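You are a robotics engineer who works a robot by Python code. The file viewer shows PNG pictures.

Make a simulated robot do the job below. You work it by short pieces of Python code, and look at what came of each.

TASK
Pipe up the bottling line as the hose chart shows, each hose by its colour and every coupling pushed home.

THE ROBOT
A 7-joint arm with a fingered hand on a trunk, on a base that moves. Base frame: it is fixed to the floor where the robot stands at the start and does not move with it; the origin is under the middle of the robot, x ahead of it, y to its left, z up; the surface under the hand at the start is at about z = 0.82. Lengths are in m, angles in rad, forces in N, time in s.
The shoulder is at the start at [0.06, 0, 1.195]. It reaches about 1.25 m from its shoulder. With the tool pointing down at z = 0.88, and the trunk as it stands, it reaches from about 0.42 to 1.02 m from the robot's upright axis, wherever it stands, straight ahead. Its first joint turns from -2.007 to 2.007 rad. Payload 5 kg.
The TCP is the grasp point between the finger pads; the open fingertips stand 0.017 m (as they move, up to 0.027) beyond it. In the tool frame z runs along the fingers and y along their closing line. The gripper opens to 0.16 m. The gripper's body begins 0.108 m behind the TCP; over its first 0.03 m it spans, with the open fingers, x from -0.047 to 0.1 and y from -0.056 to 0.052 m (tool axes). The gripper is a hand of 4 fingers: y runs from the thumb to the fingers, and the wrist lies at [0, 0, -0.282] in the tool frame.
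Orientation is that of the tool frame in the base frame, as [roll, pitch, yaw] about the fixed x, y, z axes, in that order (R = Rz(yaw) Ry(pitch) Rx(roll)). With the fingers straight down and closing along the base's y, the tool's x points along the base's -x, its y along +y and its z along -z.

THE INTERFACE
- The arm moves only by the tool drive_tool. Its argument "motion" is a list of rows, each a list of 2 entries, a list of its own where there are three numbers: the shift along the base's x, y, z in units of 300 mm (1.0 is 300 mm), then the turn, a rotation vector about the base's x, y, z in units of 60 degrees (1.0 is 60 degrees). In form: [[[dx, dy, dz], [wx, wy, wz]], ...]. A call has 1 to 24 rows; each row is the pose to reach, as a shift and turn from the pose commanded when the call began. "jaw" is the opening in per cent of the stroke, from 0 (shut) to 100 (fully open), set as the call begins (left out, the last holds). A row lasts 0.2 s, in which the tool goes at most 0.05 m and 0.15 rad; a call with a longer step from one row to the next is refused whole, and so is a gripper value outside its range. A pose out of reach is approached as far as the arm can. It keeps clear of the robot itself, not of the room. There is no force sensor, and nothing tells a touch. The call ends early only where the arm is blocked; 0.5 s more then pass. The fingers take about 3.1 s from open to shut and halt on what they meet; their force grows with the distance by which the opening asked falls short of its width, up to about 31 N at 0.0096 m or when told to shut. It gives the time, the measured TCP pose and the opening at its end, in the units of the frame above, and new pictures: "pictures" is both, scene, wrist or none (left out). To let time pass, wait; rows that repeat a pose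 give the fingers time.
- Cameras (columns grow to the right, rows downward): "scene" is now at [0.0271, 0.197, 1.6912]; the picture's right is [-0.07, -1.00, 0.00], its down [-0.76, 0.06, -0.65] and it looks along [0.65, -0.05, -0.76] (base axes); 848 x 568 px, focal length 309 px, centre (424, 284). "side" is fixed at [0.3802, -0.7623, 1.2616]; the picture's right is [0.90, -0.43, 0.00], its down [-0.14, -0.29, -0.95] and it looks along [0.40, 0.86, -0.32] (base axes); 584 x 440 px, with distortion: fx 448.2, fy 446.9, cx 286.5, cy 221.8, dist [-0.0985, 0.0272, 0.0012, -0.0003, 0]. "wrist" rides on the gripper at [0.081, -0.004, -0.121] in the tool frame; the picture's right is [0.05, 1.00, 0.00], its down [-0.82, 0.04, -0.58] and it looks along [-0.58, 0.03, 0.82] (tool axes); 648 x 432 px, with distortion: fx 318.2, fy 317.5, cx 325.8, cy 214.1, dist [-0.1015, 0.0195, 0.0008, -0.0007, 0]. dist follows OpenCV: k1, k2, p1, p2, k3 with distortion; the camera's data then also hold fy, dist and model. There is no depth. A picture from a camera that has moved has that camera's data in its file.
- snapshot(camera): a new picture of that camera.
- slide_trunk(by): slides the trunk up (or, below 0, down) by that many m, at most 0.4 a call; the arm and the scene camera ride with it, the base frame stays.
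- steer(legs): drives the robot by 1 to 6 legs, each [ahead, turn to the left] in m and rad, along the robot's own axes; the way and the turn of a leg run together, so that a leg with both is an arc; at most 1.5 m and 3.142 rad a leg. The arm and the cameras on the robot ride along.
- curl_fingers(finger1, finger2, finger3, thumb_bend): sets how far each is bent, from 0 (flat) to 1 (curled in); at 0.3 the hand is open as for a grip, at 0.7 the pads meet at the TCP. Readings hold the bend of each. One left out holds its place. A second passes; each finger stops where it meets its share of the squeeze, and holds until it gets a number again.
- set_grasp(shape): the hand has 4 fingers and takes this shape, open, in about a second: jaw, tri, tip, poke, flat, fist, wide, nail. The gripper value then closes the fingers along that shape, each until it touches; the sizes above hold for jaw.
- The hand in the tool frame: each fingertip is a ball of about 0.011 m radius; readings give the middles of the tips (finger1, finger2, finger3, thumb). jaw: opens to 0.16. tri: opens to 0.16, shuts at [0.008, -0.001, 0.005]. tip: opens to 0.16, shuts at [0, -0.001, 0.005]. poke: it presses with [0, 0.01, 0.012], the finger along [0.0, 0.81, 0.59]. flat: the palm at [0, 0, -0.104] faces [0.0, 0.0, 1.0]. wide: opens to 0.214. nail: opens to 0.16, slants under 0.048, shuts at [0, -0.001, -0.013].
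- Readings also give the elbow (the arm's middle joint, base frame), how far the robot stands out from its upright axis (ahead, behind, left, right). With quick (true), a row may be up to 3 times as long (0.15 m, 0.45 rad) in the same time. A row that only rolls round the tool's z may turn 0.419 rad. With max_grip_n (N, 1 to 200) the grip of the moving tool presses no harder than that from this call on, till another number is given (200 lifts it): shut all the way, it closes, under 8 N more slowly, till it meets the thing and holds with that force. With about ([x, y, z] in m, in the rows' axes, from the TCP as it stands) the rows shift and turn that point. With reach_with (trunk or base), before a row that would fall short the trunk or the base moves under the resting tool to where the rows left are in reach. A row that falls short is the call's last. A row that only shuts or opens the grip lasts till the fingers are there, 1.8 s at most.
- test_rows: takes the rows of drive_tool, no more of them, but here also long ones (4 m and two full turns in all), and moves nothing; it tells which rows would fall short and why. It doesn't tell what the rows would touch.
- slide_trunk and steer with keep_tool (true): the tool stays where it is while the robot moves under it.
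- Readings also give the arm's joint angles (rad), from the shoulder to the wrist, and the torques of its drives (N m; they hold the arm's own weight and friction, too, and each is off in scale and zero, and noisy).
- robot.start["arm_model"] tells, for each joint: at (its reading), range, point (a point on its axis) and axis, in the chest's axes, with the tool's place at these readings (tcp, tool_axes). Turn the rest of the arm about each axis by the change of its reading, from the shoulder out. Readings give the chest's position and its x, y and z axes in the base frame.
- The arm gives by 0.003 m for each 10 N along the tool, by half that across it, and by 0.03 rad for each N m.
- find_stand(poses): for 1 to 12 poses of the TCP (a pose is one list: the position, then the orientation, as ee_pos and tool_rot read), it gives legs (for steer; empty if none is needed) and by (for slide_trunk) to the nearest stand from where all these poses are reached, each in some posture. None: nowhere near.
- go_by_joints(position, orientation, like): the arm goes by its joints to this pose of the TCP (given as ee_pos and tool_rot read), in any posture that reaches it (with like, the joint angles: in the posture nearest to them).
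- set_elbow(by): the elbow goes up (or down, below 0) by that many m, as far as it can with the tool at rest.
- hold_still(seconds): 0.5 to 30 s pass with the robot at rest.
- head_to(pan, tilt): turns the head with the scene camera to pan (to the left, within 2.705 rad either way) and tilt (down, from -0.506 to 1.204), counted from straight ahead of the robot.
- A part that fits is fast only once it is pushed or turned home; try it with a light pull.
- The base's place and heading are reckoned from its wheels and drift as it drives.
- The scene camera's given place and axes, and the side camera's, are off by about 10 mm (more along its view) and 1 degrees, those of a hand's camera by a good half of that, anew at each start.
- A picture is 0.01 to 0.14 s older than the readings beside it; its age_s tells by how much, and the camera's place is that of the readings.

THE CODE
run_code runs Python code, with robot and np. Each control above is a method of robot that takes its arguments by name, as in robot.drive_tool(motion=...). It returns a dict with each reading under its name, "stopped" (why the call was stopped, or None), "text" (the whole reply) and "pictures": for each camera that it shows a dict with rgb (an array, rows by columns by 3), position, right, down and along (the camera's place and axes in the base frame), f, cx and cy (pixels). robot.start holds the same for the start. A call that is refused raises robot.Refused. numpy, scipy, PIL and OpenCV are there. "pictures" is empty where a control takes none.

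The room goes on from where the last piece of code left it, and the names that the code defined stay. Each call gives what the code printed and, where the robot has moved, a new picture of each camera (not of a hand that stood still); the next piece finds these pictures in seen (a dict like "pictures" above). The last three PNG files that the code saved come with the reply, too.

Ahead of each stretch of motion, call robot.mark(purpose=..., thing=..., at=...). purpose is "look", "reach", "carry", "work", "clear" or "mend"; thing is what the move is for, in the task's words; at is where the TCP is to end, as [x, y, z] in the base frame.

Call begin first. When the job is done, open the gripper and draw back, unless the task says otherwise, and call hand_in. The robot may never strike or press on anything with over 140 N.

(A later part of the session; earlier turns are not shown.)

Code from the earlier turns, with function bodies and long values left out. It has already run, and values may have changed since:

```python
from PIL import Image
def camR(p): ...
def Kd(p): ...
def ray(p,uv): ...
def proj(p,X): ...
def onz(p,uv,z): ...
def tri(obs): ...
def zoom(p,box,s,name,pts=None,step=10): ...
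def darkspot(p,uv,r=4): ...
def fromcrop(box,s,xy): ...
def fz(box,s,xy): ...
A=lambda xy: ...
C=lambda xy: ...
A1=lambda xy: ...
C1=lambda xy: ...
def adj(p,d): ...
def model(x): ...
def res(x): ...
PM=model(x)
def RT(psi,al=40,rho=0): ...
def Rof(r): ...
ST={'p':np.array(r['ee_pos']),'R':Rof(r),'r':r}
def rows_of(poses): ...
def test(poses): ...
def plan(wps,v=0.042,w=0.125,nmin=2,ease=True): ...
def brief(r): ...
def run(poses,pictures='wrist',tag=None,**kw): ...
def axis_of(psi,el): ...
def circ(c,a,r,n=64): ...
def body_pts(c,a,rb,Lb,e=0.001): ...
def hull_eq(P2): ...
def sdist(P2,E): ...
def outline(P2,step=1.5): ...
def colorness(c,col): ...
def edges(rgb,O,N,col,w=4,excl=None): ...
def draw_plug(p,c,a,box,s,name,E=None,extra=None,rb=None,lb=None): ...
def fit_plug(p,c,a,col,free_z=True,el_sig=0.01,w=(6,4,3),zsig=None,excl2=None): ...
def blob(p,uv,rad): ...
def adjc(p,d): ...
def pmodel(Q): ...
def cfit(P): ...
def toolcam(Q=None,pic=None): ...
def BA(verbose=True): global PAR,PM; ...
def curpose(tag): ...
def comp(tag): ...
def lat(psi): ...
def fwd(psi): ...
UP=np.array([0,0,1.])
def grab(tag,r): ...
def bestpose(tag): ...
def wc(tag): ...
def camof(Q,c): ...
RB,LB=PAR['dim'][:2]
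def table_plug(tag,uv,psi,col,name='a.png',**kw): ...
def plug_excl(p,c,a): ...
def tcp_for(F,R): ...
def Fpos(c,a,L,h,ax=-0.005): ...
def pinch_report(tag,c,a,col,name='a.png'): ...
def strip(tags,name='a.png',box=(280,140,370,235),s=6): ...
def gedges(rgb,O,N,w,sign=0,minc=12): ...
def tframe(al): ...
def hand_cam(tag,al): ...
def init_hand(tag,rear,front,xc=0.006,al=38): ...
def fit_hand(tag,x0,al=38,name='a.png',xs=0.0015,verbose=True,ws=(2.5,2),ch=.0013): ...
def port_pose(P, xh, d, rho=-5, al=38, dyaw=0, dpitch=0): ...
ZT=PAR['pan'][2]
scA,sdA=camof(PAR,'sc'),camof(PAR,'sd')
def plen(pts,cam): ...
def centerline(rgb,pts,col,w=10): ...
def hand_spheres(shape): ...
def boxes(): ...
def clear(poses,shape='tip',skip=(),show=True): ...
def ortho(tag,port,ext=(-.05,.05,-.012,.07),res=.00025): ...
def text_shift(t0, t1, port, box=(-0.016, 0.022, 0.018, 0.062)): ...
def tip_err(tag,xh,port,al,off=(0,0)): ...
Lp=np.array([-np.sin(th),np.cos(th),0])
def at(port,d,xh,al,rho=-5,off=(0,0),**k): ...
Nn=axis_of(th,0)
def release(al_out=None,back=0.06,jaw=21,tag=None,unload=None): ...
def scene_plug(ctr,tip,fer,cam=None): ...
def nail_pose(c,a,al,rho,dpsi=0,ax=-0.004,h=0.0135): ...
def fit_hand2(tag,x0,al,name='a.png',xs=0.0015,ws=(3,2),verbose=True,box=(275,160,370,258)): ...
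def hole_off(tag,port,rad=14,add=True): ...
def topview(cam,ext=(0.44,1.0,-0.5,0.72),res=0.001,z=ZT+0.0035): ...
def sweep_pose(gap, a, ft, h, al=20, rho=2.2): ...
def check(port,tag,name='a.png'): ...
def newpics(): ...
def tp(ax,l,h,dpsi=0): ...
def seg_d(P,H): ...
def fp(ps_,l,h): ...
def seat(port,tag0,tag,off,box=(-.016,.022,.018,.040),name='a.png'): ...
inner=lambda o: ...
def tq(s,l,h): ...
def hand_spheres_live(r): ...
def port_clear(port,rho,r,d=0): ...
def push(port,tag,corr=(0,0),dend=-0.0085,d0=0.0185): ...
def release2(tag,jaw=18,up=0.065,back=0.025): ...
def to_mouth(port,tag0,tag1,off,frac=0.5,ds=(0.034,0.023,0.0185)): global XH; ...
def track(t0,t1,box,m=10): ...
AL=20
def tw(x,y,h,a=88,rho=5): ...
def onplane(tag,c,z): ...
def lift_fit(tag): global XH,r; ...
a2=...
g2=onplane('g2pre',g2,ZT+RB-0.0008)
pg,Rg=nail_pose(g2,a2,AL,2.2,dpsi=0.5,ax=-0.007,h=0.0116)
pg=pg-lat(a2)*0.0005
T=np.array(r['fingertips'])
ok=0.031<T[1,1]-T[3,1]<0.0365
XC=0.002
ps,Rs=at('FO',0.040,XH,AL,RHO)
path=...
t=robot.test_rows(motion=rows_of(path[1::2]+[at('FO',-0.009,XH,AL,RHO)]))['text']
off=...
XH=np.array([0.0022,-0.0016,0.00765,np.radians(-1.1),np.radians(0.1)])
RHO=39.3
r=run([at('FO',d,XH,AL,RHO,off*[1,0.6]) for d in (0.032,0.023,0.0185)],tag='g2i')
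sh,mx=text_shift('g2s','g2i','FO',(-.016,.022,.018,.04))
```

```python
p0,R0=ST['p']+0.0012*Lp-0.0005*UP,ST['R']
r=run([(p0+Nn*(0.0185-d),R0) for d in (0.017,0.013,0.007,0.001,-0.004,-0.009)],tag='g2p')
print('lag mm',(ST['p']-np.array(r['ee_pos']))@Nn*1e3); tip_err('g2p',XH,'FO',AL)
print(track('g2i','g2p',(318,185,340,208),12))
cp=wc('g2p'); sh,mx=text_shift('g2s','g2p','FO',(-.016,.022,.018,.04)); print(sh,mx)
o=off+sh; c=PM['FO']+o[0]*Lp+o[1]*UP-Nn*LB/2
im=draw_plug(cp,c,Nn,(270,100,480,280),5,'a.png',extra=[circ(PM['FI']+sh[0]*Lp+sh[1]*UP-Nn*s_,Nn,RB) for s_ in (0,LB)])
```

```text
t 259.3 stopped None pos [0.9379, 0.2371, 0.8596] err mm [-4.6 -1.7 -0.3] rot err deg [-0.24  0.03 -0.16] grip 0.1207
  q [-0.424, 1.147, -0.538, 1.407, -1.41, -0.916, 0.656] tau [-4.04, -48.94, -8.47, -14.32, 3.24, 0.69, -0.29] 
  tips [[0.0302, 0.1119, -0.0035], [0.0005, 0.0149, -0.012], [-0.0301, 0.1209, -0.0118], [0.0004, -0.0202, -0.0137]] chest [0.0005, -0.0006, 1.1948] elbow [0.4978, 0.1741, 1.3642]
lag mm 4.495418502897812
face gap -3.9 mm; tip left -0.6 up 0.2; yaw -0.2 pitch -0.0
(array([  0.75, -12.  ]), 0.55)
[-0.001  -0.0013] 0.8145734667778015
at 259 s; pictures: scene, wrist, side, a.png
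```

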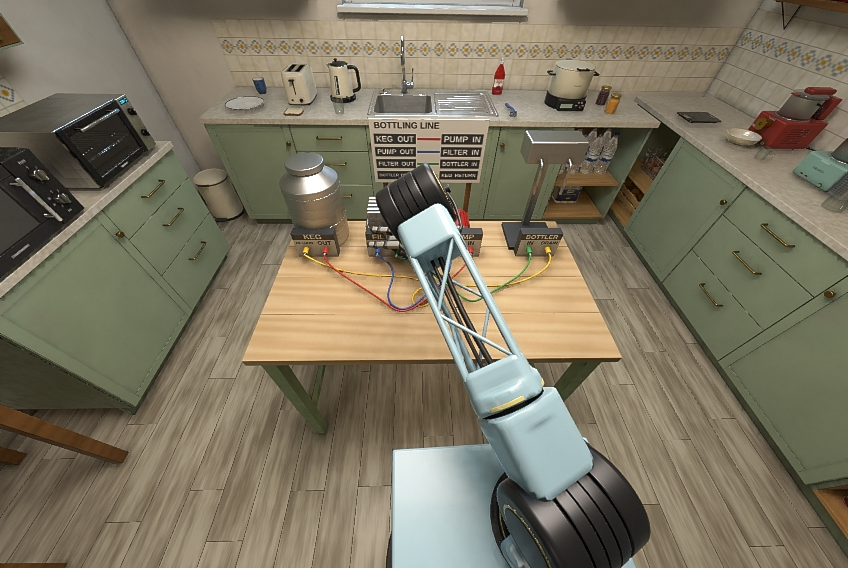

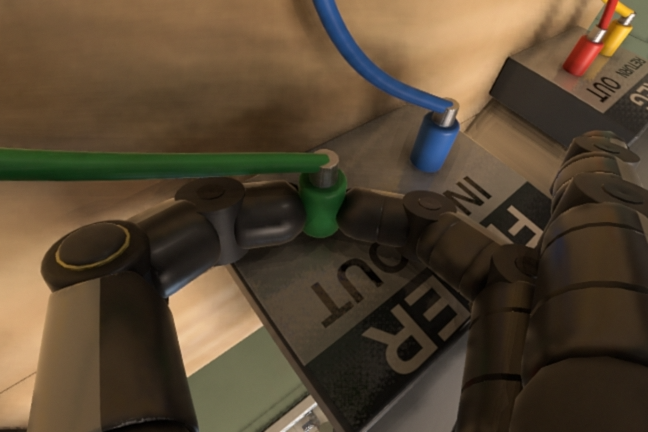

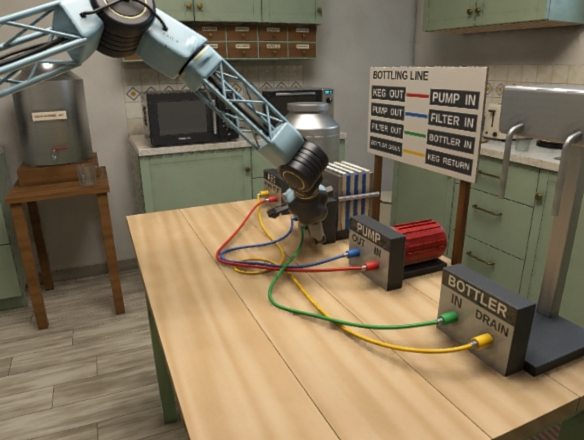

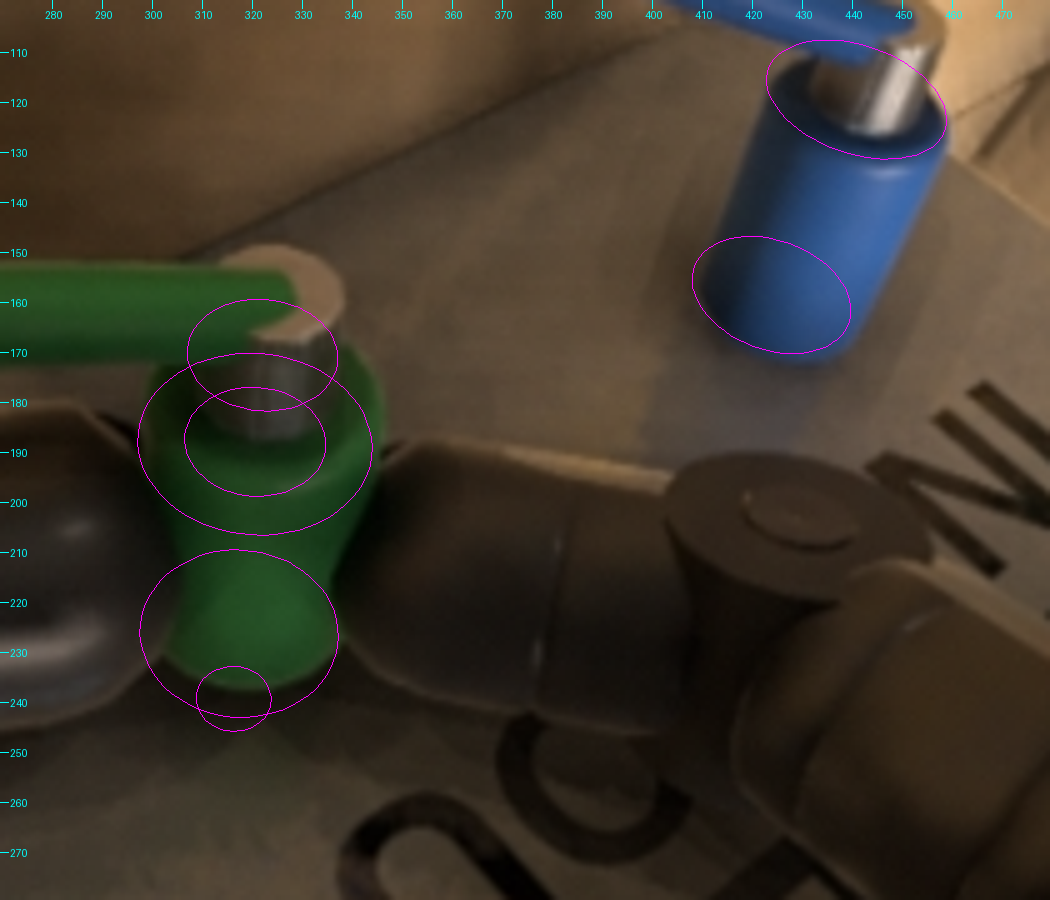

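```python
R0=ST['R']; pm=np.array(ST['r']['ee_pos']); p0=ST['p']+Nn*((pm-ST['p'])@Nn-0.0008)
p1=p0-Nn*0.0105+Lp*0.0008+UP*0.0003
robot.mark(purpose="mend",thing="green hose coupling in FILTER OUT",at=list(map(float,p1)))
run([(p0,R0)],pictures=None)
run([(p0,R0),(p0,R0),(p0*.7+p1*.3,R0),(p1,R0)],jaw=13,pictures=None)
r=run([(p1,R0)],jaw=0,tag='g2c2')
def seat2(port,sib,tag0,tag,name='a.png'):
    cp=wc(tag); sh,mx=text_shift(tag0,tag,port,(-.016,.022,.018,.04)); print(sh,mx)
    o=off+sh; c=PM[port]+o[0]*Lp+o[1]*UP-Nn*LB/2
    draw_plug(cp,c,Nn,(270,100,480,280),5,name,extra=[circ(PM[sib]+o[0]*Lp+o[1]*UP-Nn*s_,Nn,RB) for s_ in (0,LB)])
seat2('FO','FI','g2s','g2c2')
```

```text
t 259.9 stopped None pos [0.9375, 0.237, 0.86] err mm [ 0.3 -2.   0.1] rot err deg [-0.21 -0.04 -0.26] grip 0.1208
  q [-0.426, 1.141, -0.536, 1.414, -1.405, -0.915, 0.648] tau [-5.94, -47.11, -7.07, -11.03, 1.6, -1.06, -0.31] 
  tips [[0.0302, 0.1119, -0.0035], [0.0005, 0.0149, -0.012], [-0.0301, 0.1209, -0.0118], [0.0004, -0.0202, -0.0137]] chest [-0.0004, 0.0006, 1.1946] elbow [0.497, 0.1722, 1.3694]
t 262.0 stopped None pos [0.9264, 0.2395, 0.8607] err mm [-0.3 -0.8  0.5] rot err deg [-0.24 -0.15 -0.15] grip 0.0205
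  q [-0.433, 1.126, -0.532, 1.452, -1.391, -0.911, 0.618] tau [-4.87, -44.83, -8.16, -10.55, 1.11, -1.07, -0.14] 
  tips [[0.03, 0.122, -0.012], [-0.0003, 0.0207, -0.0109], [-0.0305, 0.1246, -0.0133], [-0.0008, -0.0228, -0.0138]] chest [-0.0003, 0.0008, 1.1946] elbow [0.494, 0.1777, 1.3767]
t 263.5 stopped None pos [0.9263, 0.2397, 0.8612] err mm [-0.4 -0.6  1. ] rot err deg [-0.06 -0.14 -0.1 ] grip 0.009
  q [-0.433, 1.127, -0.531, 1.45, -1.391, -0.915, 0.618] tau [-3.86, -44.88, -6.84, -9.78, 0.96, -0.79, -0.34] 
  tips [[0.0291, 0.1079, -0.0021], [0.0004, 0.0127, -0.0124], [-0.0298, 0.1162, -0.0084], [0.0004, -0.0216, -0.014]] chest [-0.0004, 0.0007, 1.1947] elbow [0.494, 0.1777, 1.3767]
[ 0.0008 -0.001 ] 0.8774369359016418
at 264 s; pictures: scene, wrist, side, a.png
```

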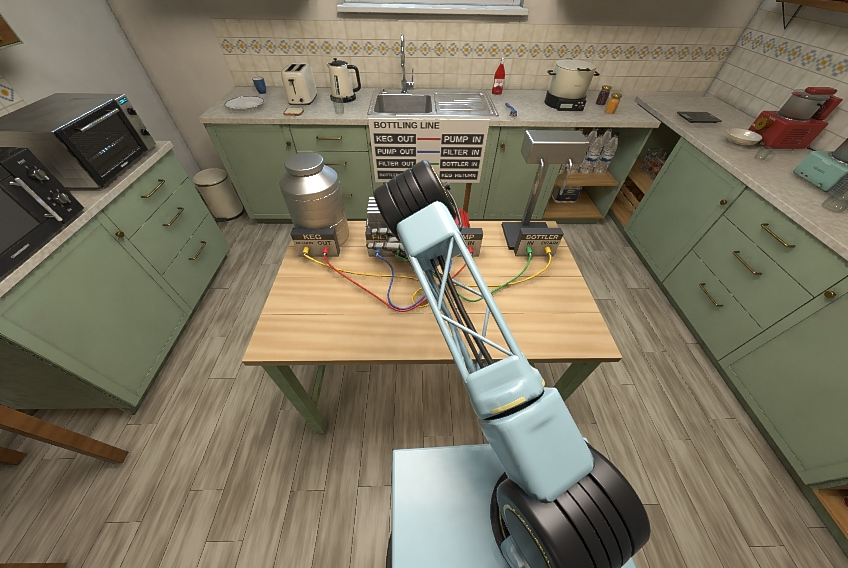

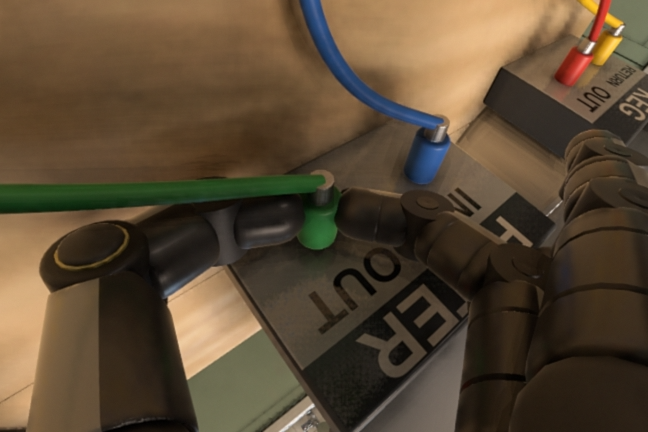

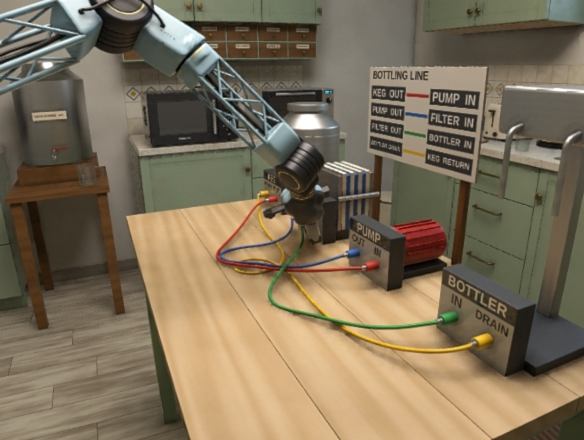

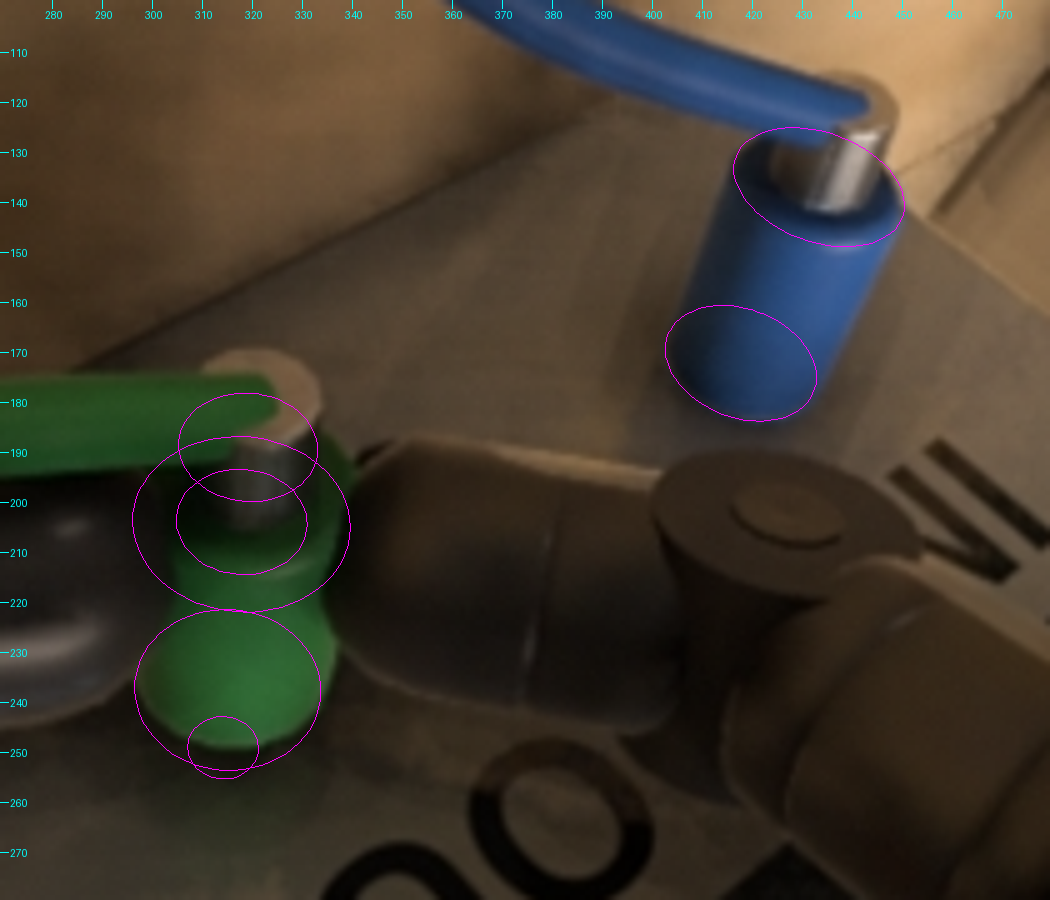

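```python
robot.mark(purpose="work",thing="green hose coupling into FILTER OUT",at=list(map(float,p1+Nn*0.0065)))
r=run([(p1+Nn*d,R0) for d in (0.004,0.009,0.0135,0.0165)],tag='g2p2')
print('lag mm',(ST['p']-np.array(r['ee_pos']))@Nn*1e3)
seat2('FO','FI','g2s','g2p2')
```

```text
t 264.8 stopped None pos [0.9324, 0.2398, 0.8602] err mm [-10.8   0.3   0. ] rot err deg [0.68 0.08 0.2 ] grip 0.0097
  q [-0.417, 1.143, -0.525, 1.415, -1.403, -0.929, 0.639] tau [-0.16, -50.78, -11.44, -20.85, 5.46, 3.29, -0.2] 
  tips [[0.0305, 0.098, 0.0031], [0.0004, 0.0138, -0.0125], [-0.0302, 0.1154, -0.0071], [0.0001, -0.0198, -0.0144]] chest [-0.0011, -0.0001, 1.1934] elbow [0.4976, 0.1711, 1.3671]
lag mm 10.815107691484592
[ 0.0008 -0.0018] 0.8349105715751648
at 265 s; pictures: scene, wrist, side, a.png
```

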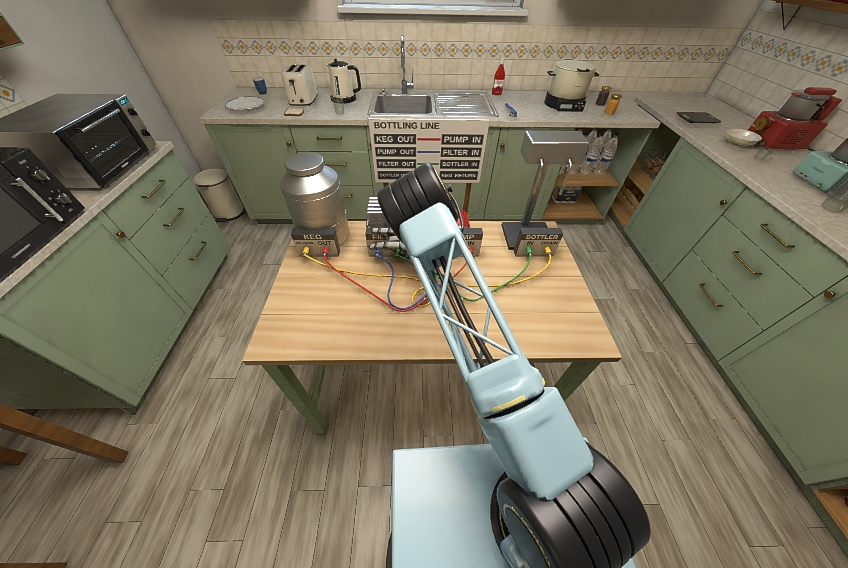

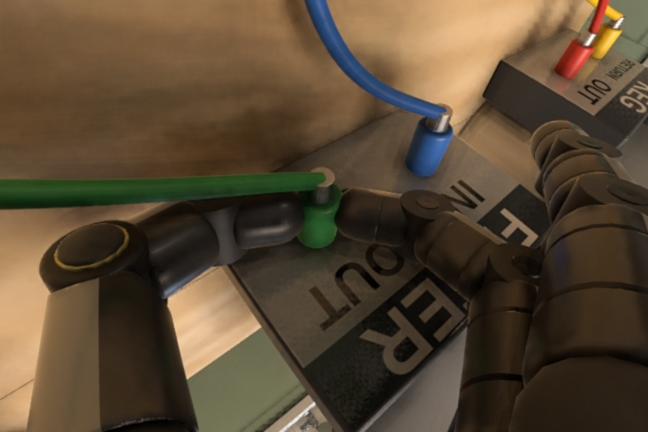

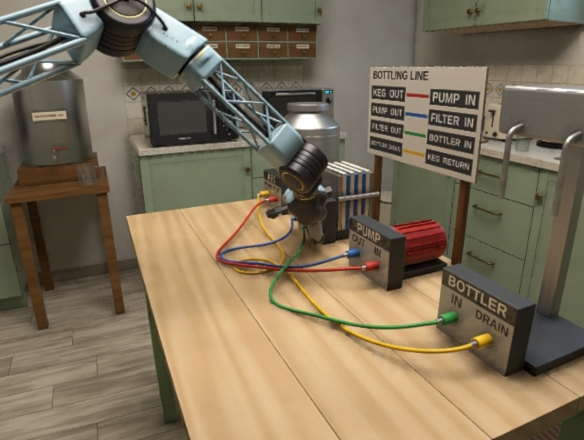

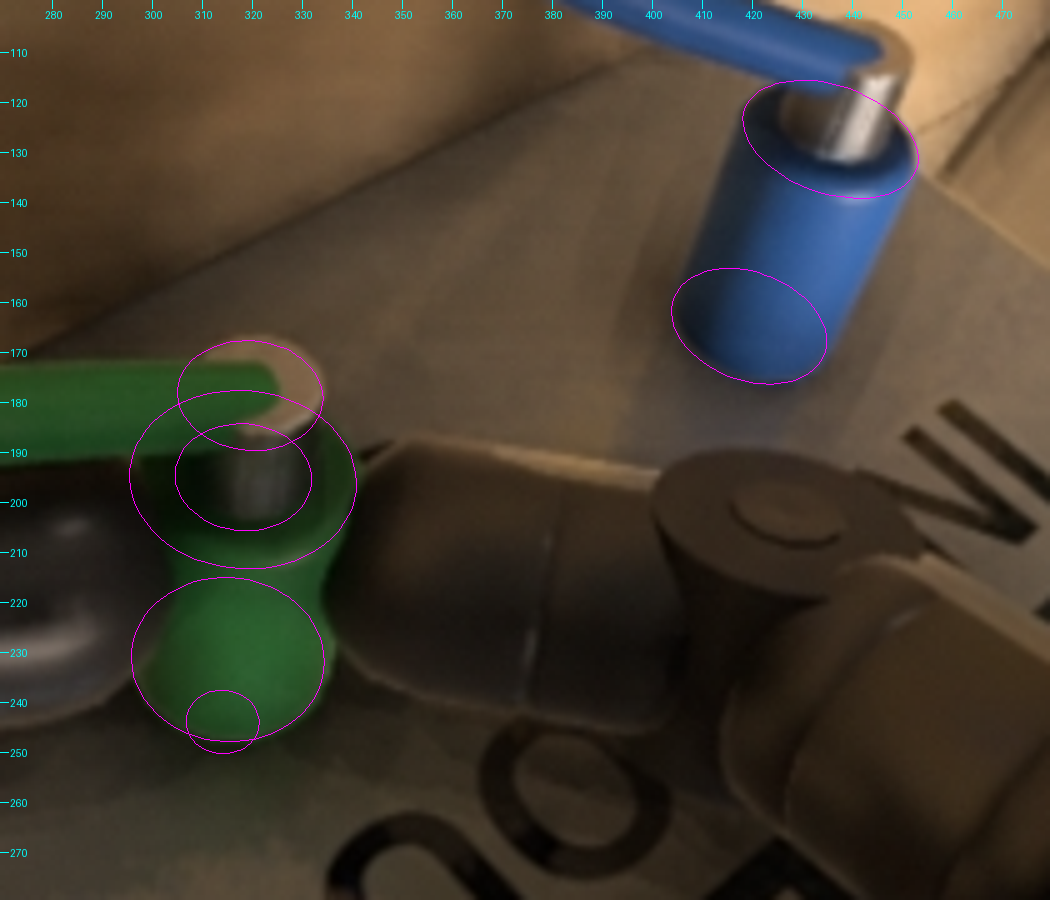

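```python
r=release2('fo_rel',jaw=17,up=0.065,back=0.016)
check('FO','fo_rel','b.png')
seat('FO','g2s','fo_rel',off)
```

```text
t 265.5 stopped None pos [0.9318, 0.2389, 0.8616] err mm [ 0.4 -1.2  1.4] rot err deg [ 0.6  -0.01  0.01] grip 0.0091
  q [-0.422, 1.136, -0.527, 1.428, -1.401, -0.925, 0.634] tau [-4.34, -42.33, -6.99, -9.54, 0.14, -0.89, -0.14] 
  tips [[0.0303, 0.0956, 0.0041], [0.0002, 0.013, -0.0117], [-0.0293, 0.1151, -0.006], [0.0, -0.0209, -0.014]] chest [0.0, 0.0003, 1.1943] elbow [0.4984, 0.1728, 1.3686]
t 268.0 stopped None pos [0.9134, 0.2004, 0.9082] err mm [-0.2  0.8 -2.3] rot err deg [ 0.08  0.18 -0.03] grip 0.0274
  q [-0.419, 1.047, -0.574, 1.522, -1.442, -0.974, 0.621] tau [-3.64, -43.76, -8.93, -10.61, 1.12, -0.97, -0.21] 
  tips [[0.0304, 0.1248, -0.0153], [0.0002, 0.0238, -0.0122], [-0.0296, 0.1251, -0.0151], [-0.0002, -0.0268, -0.0139]] chest [0.0008, 0.0002, 1.1952] elbow [0.4833, 0.1619, 1.4145]
shift [ 1.  -3.5] 0.9
1 mm out = px [ 0.08 -1.24]
at 268 s; pictures: scene, wrist, side, b.png, a.png
```

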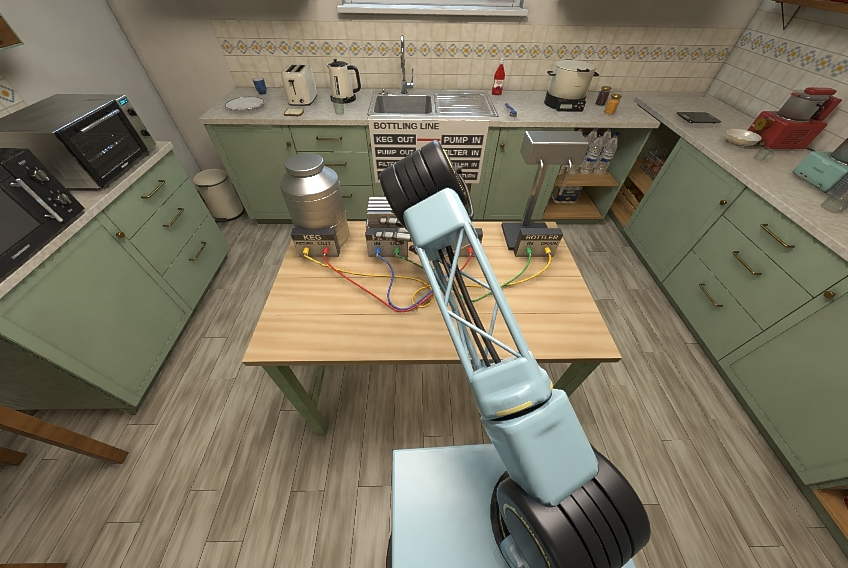

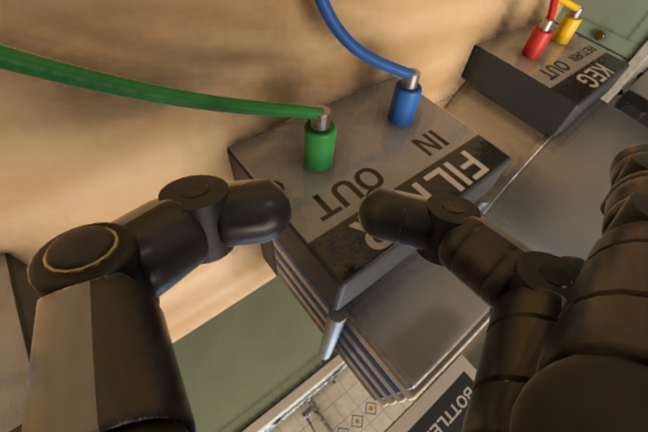

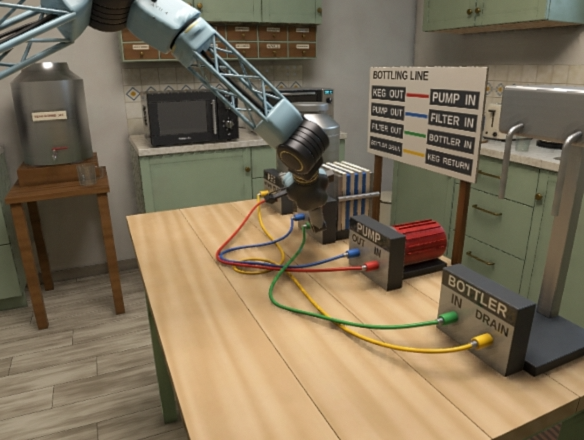

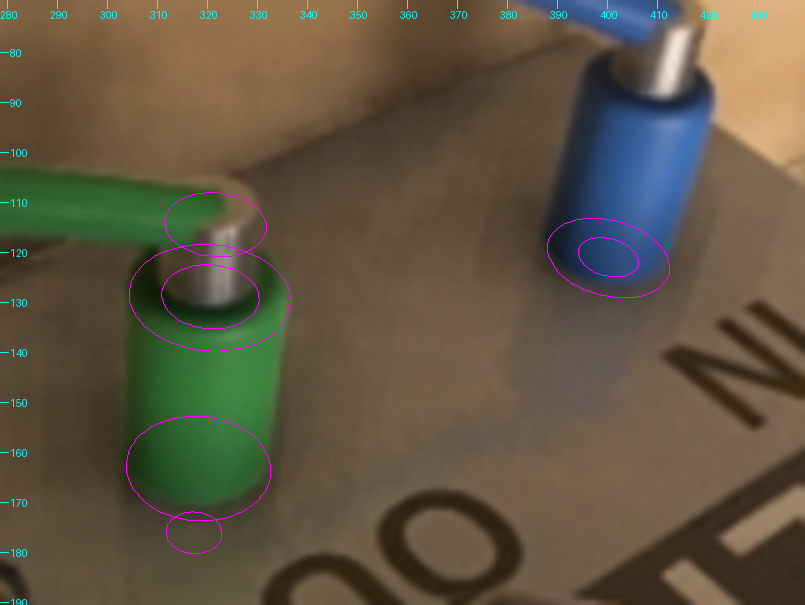

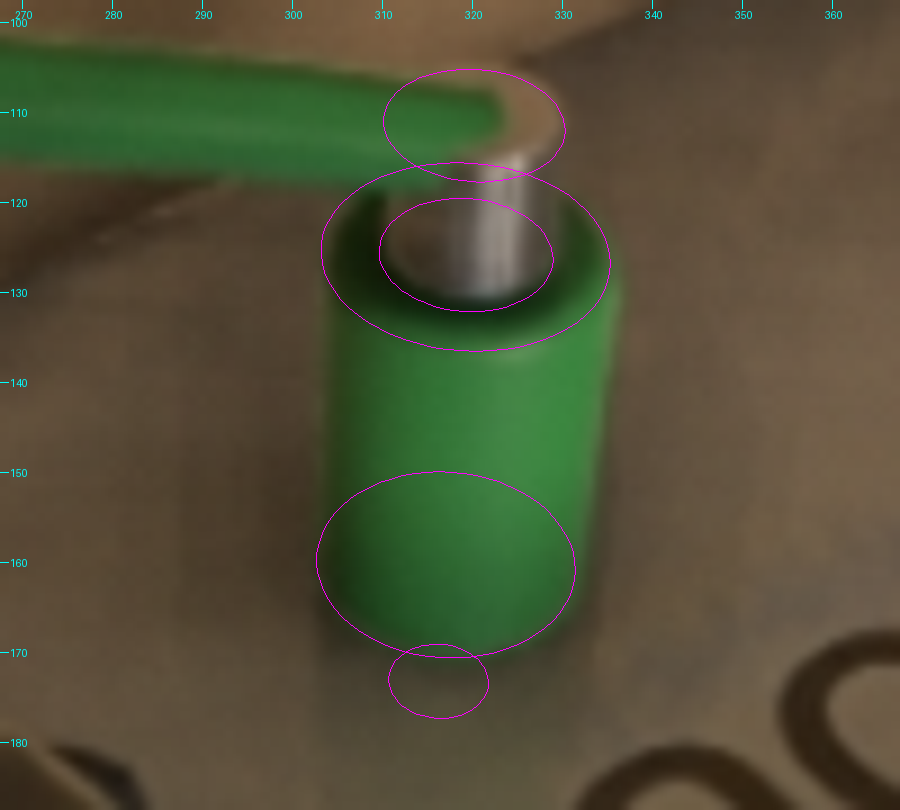

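```python
pe=np.array([0.66,0.17,1.09])
path=plan([(ST['p']+[-0.022,-0.008,0.055],RT(-2.5,20,35)),((0.79,0.18,1.04),RT(-2,20,18)),(pe,RT(0,22,0))],v=0.042,w=0.12)
clear(path,'tip'); t=robot.test_rows(motion=rows_of(path))['text']; print(len(path),t)
if t.startswith('every'):
    robot.mark(purpose="clear",thing="bottling line",at=list(map(float,pe)))
    r=run(path,jaw=100,tag='end')
    newpics()
    ims=[]
    for k in ('KR','KO','FI','FO','PO','PI','BI','BD'):
        c=PM[k]-Nn*LB/2; u,v=proj(sdA,c).astype(int); ims.append(draw_plug(sdA,c,Nn,(u-20,v-16,u+20,v+16),7,None))
    im=Image.new('RGB',(ims[0].width*4,ims[0].height*2))
    for i,q in enumerate(ims): im.paste(q,((i%4)*q.width,(i//4)*q.height))
    im.save('a.png'); zoom(sdA,(200,55,560,385),3,'b.png',step=1000)
```

```text
clear: {'F': (26, 0, (0.0, -0.027, 0.004))}
10 every row is in reach
fingertips at the last pose, as now bent (base frame): [[0.626, 0.295, 1.093], [0.655, 0.194, 1.101], [0.682, 0.295, 1.115], [0.654, 0.143, 1.103]]
t 270.5 stopped None pos [0.6595, 0.1687, 1.0897] err mm [-0.5 -1.3 -0.3] rot err deg [ 0.03 -0.23  0.05] grip 0.1599
  q [-1.281, 0.564, -1.185, 2.126, -2.241, -0.546, 1.1] tau [-4.64, -22.29, -8.75, -11.51, 0.38, 0.46, -0.16] 
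  tips [[0.0304, 0.1248, -0.0153], [-0.0002, 0.0911, 0.006], [-0.0296, 0.1251, -0.0151], [-0.0001, -0.092, 0.0041]] chest [0.0005, -0.0002, 1.1954] elbow [0.1798, 0.2565, 1.6066]
[0.0273 0.1965 1.6919]
at 270 s; pictures: scene, wrist, side, a.png, b.png
```

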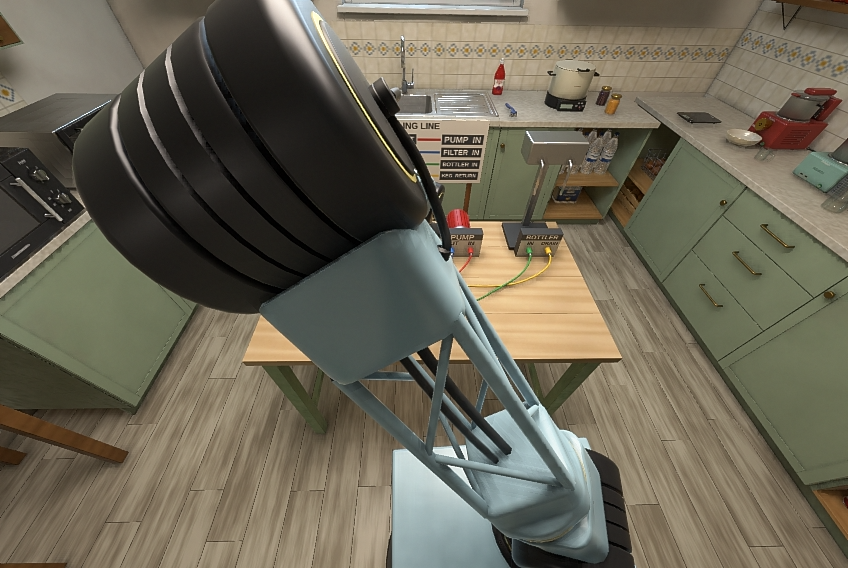

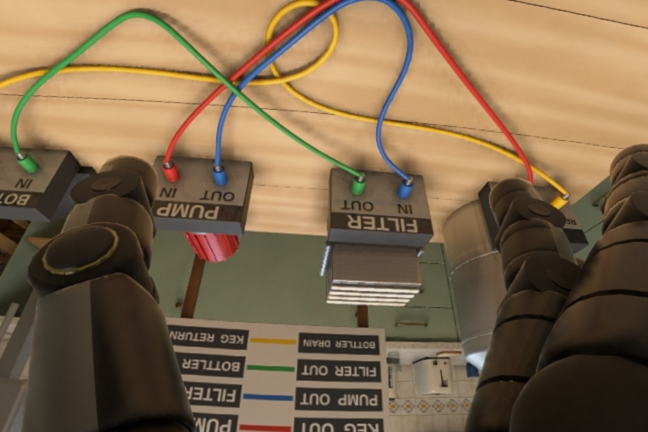

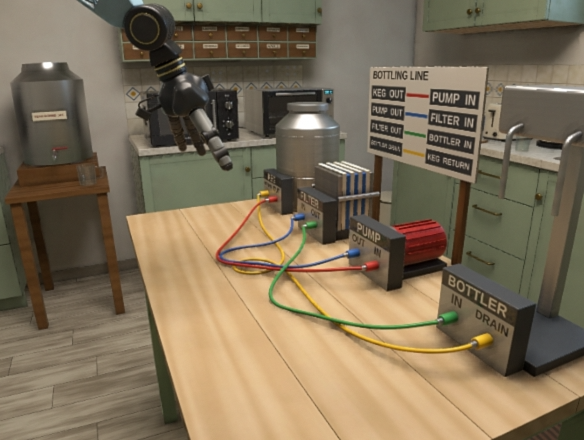

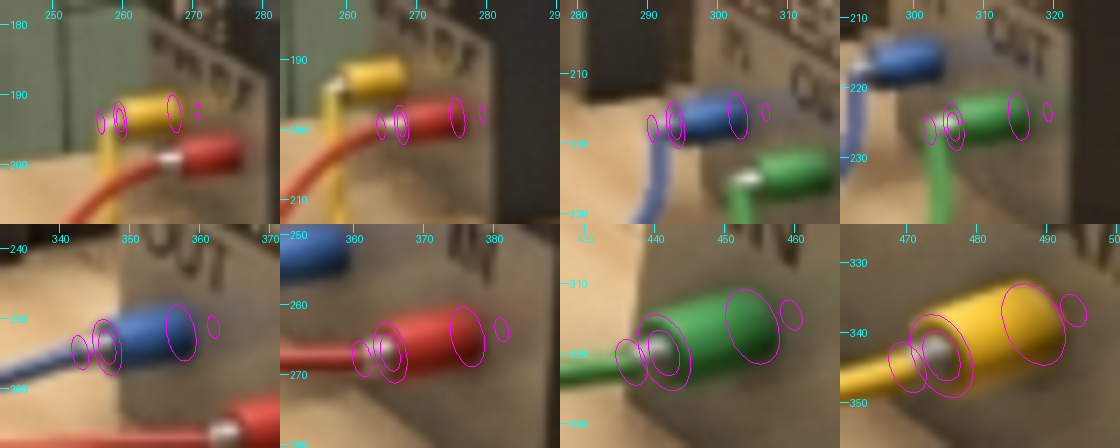

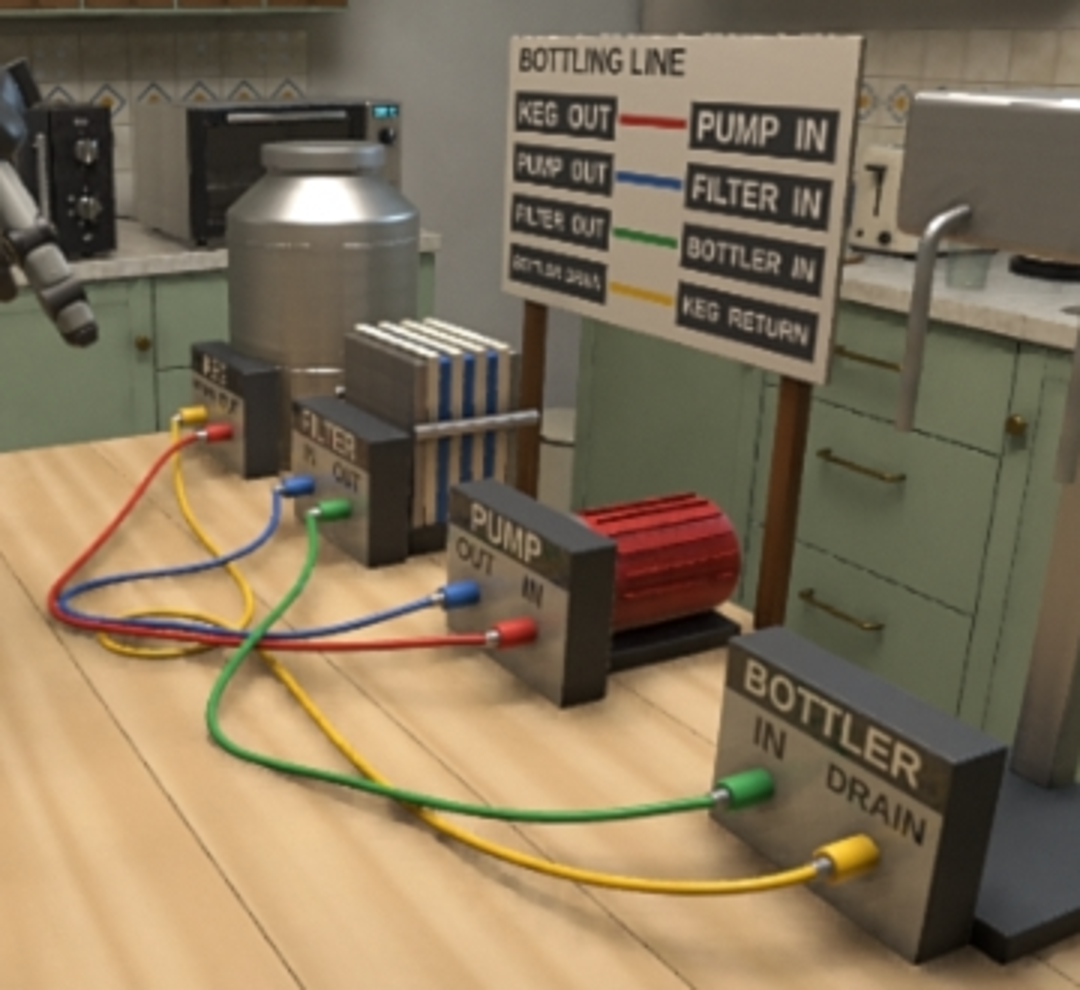

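Request:
hand_in()

```text
Handed in.
```

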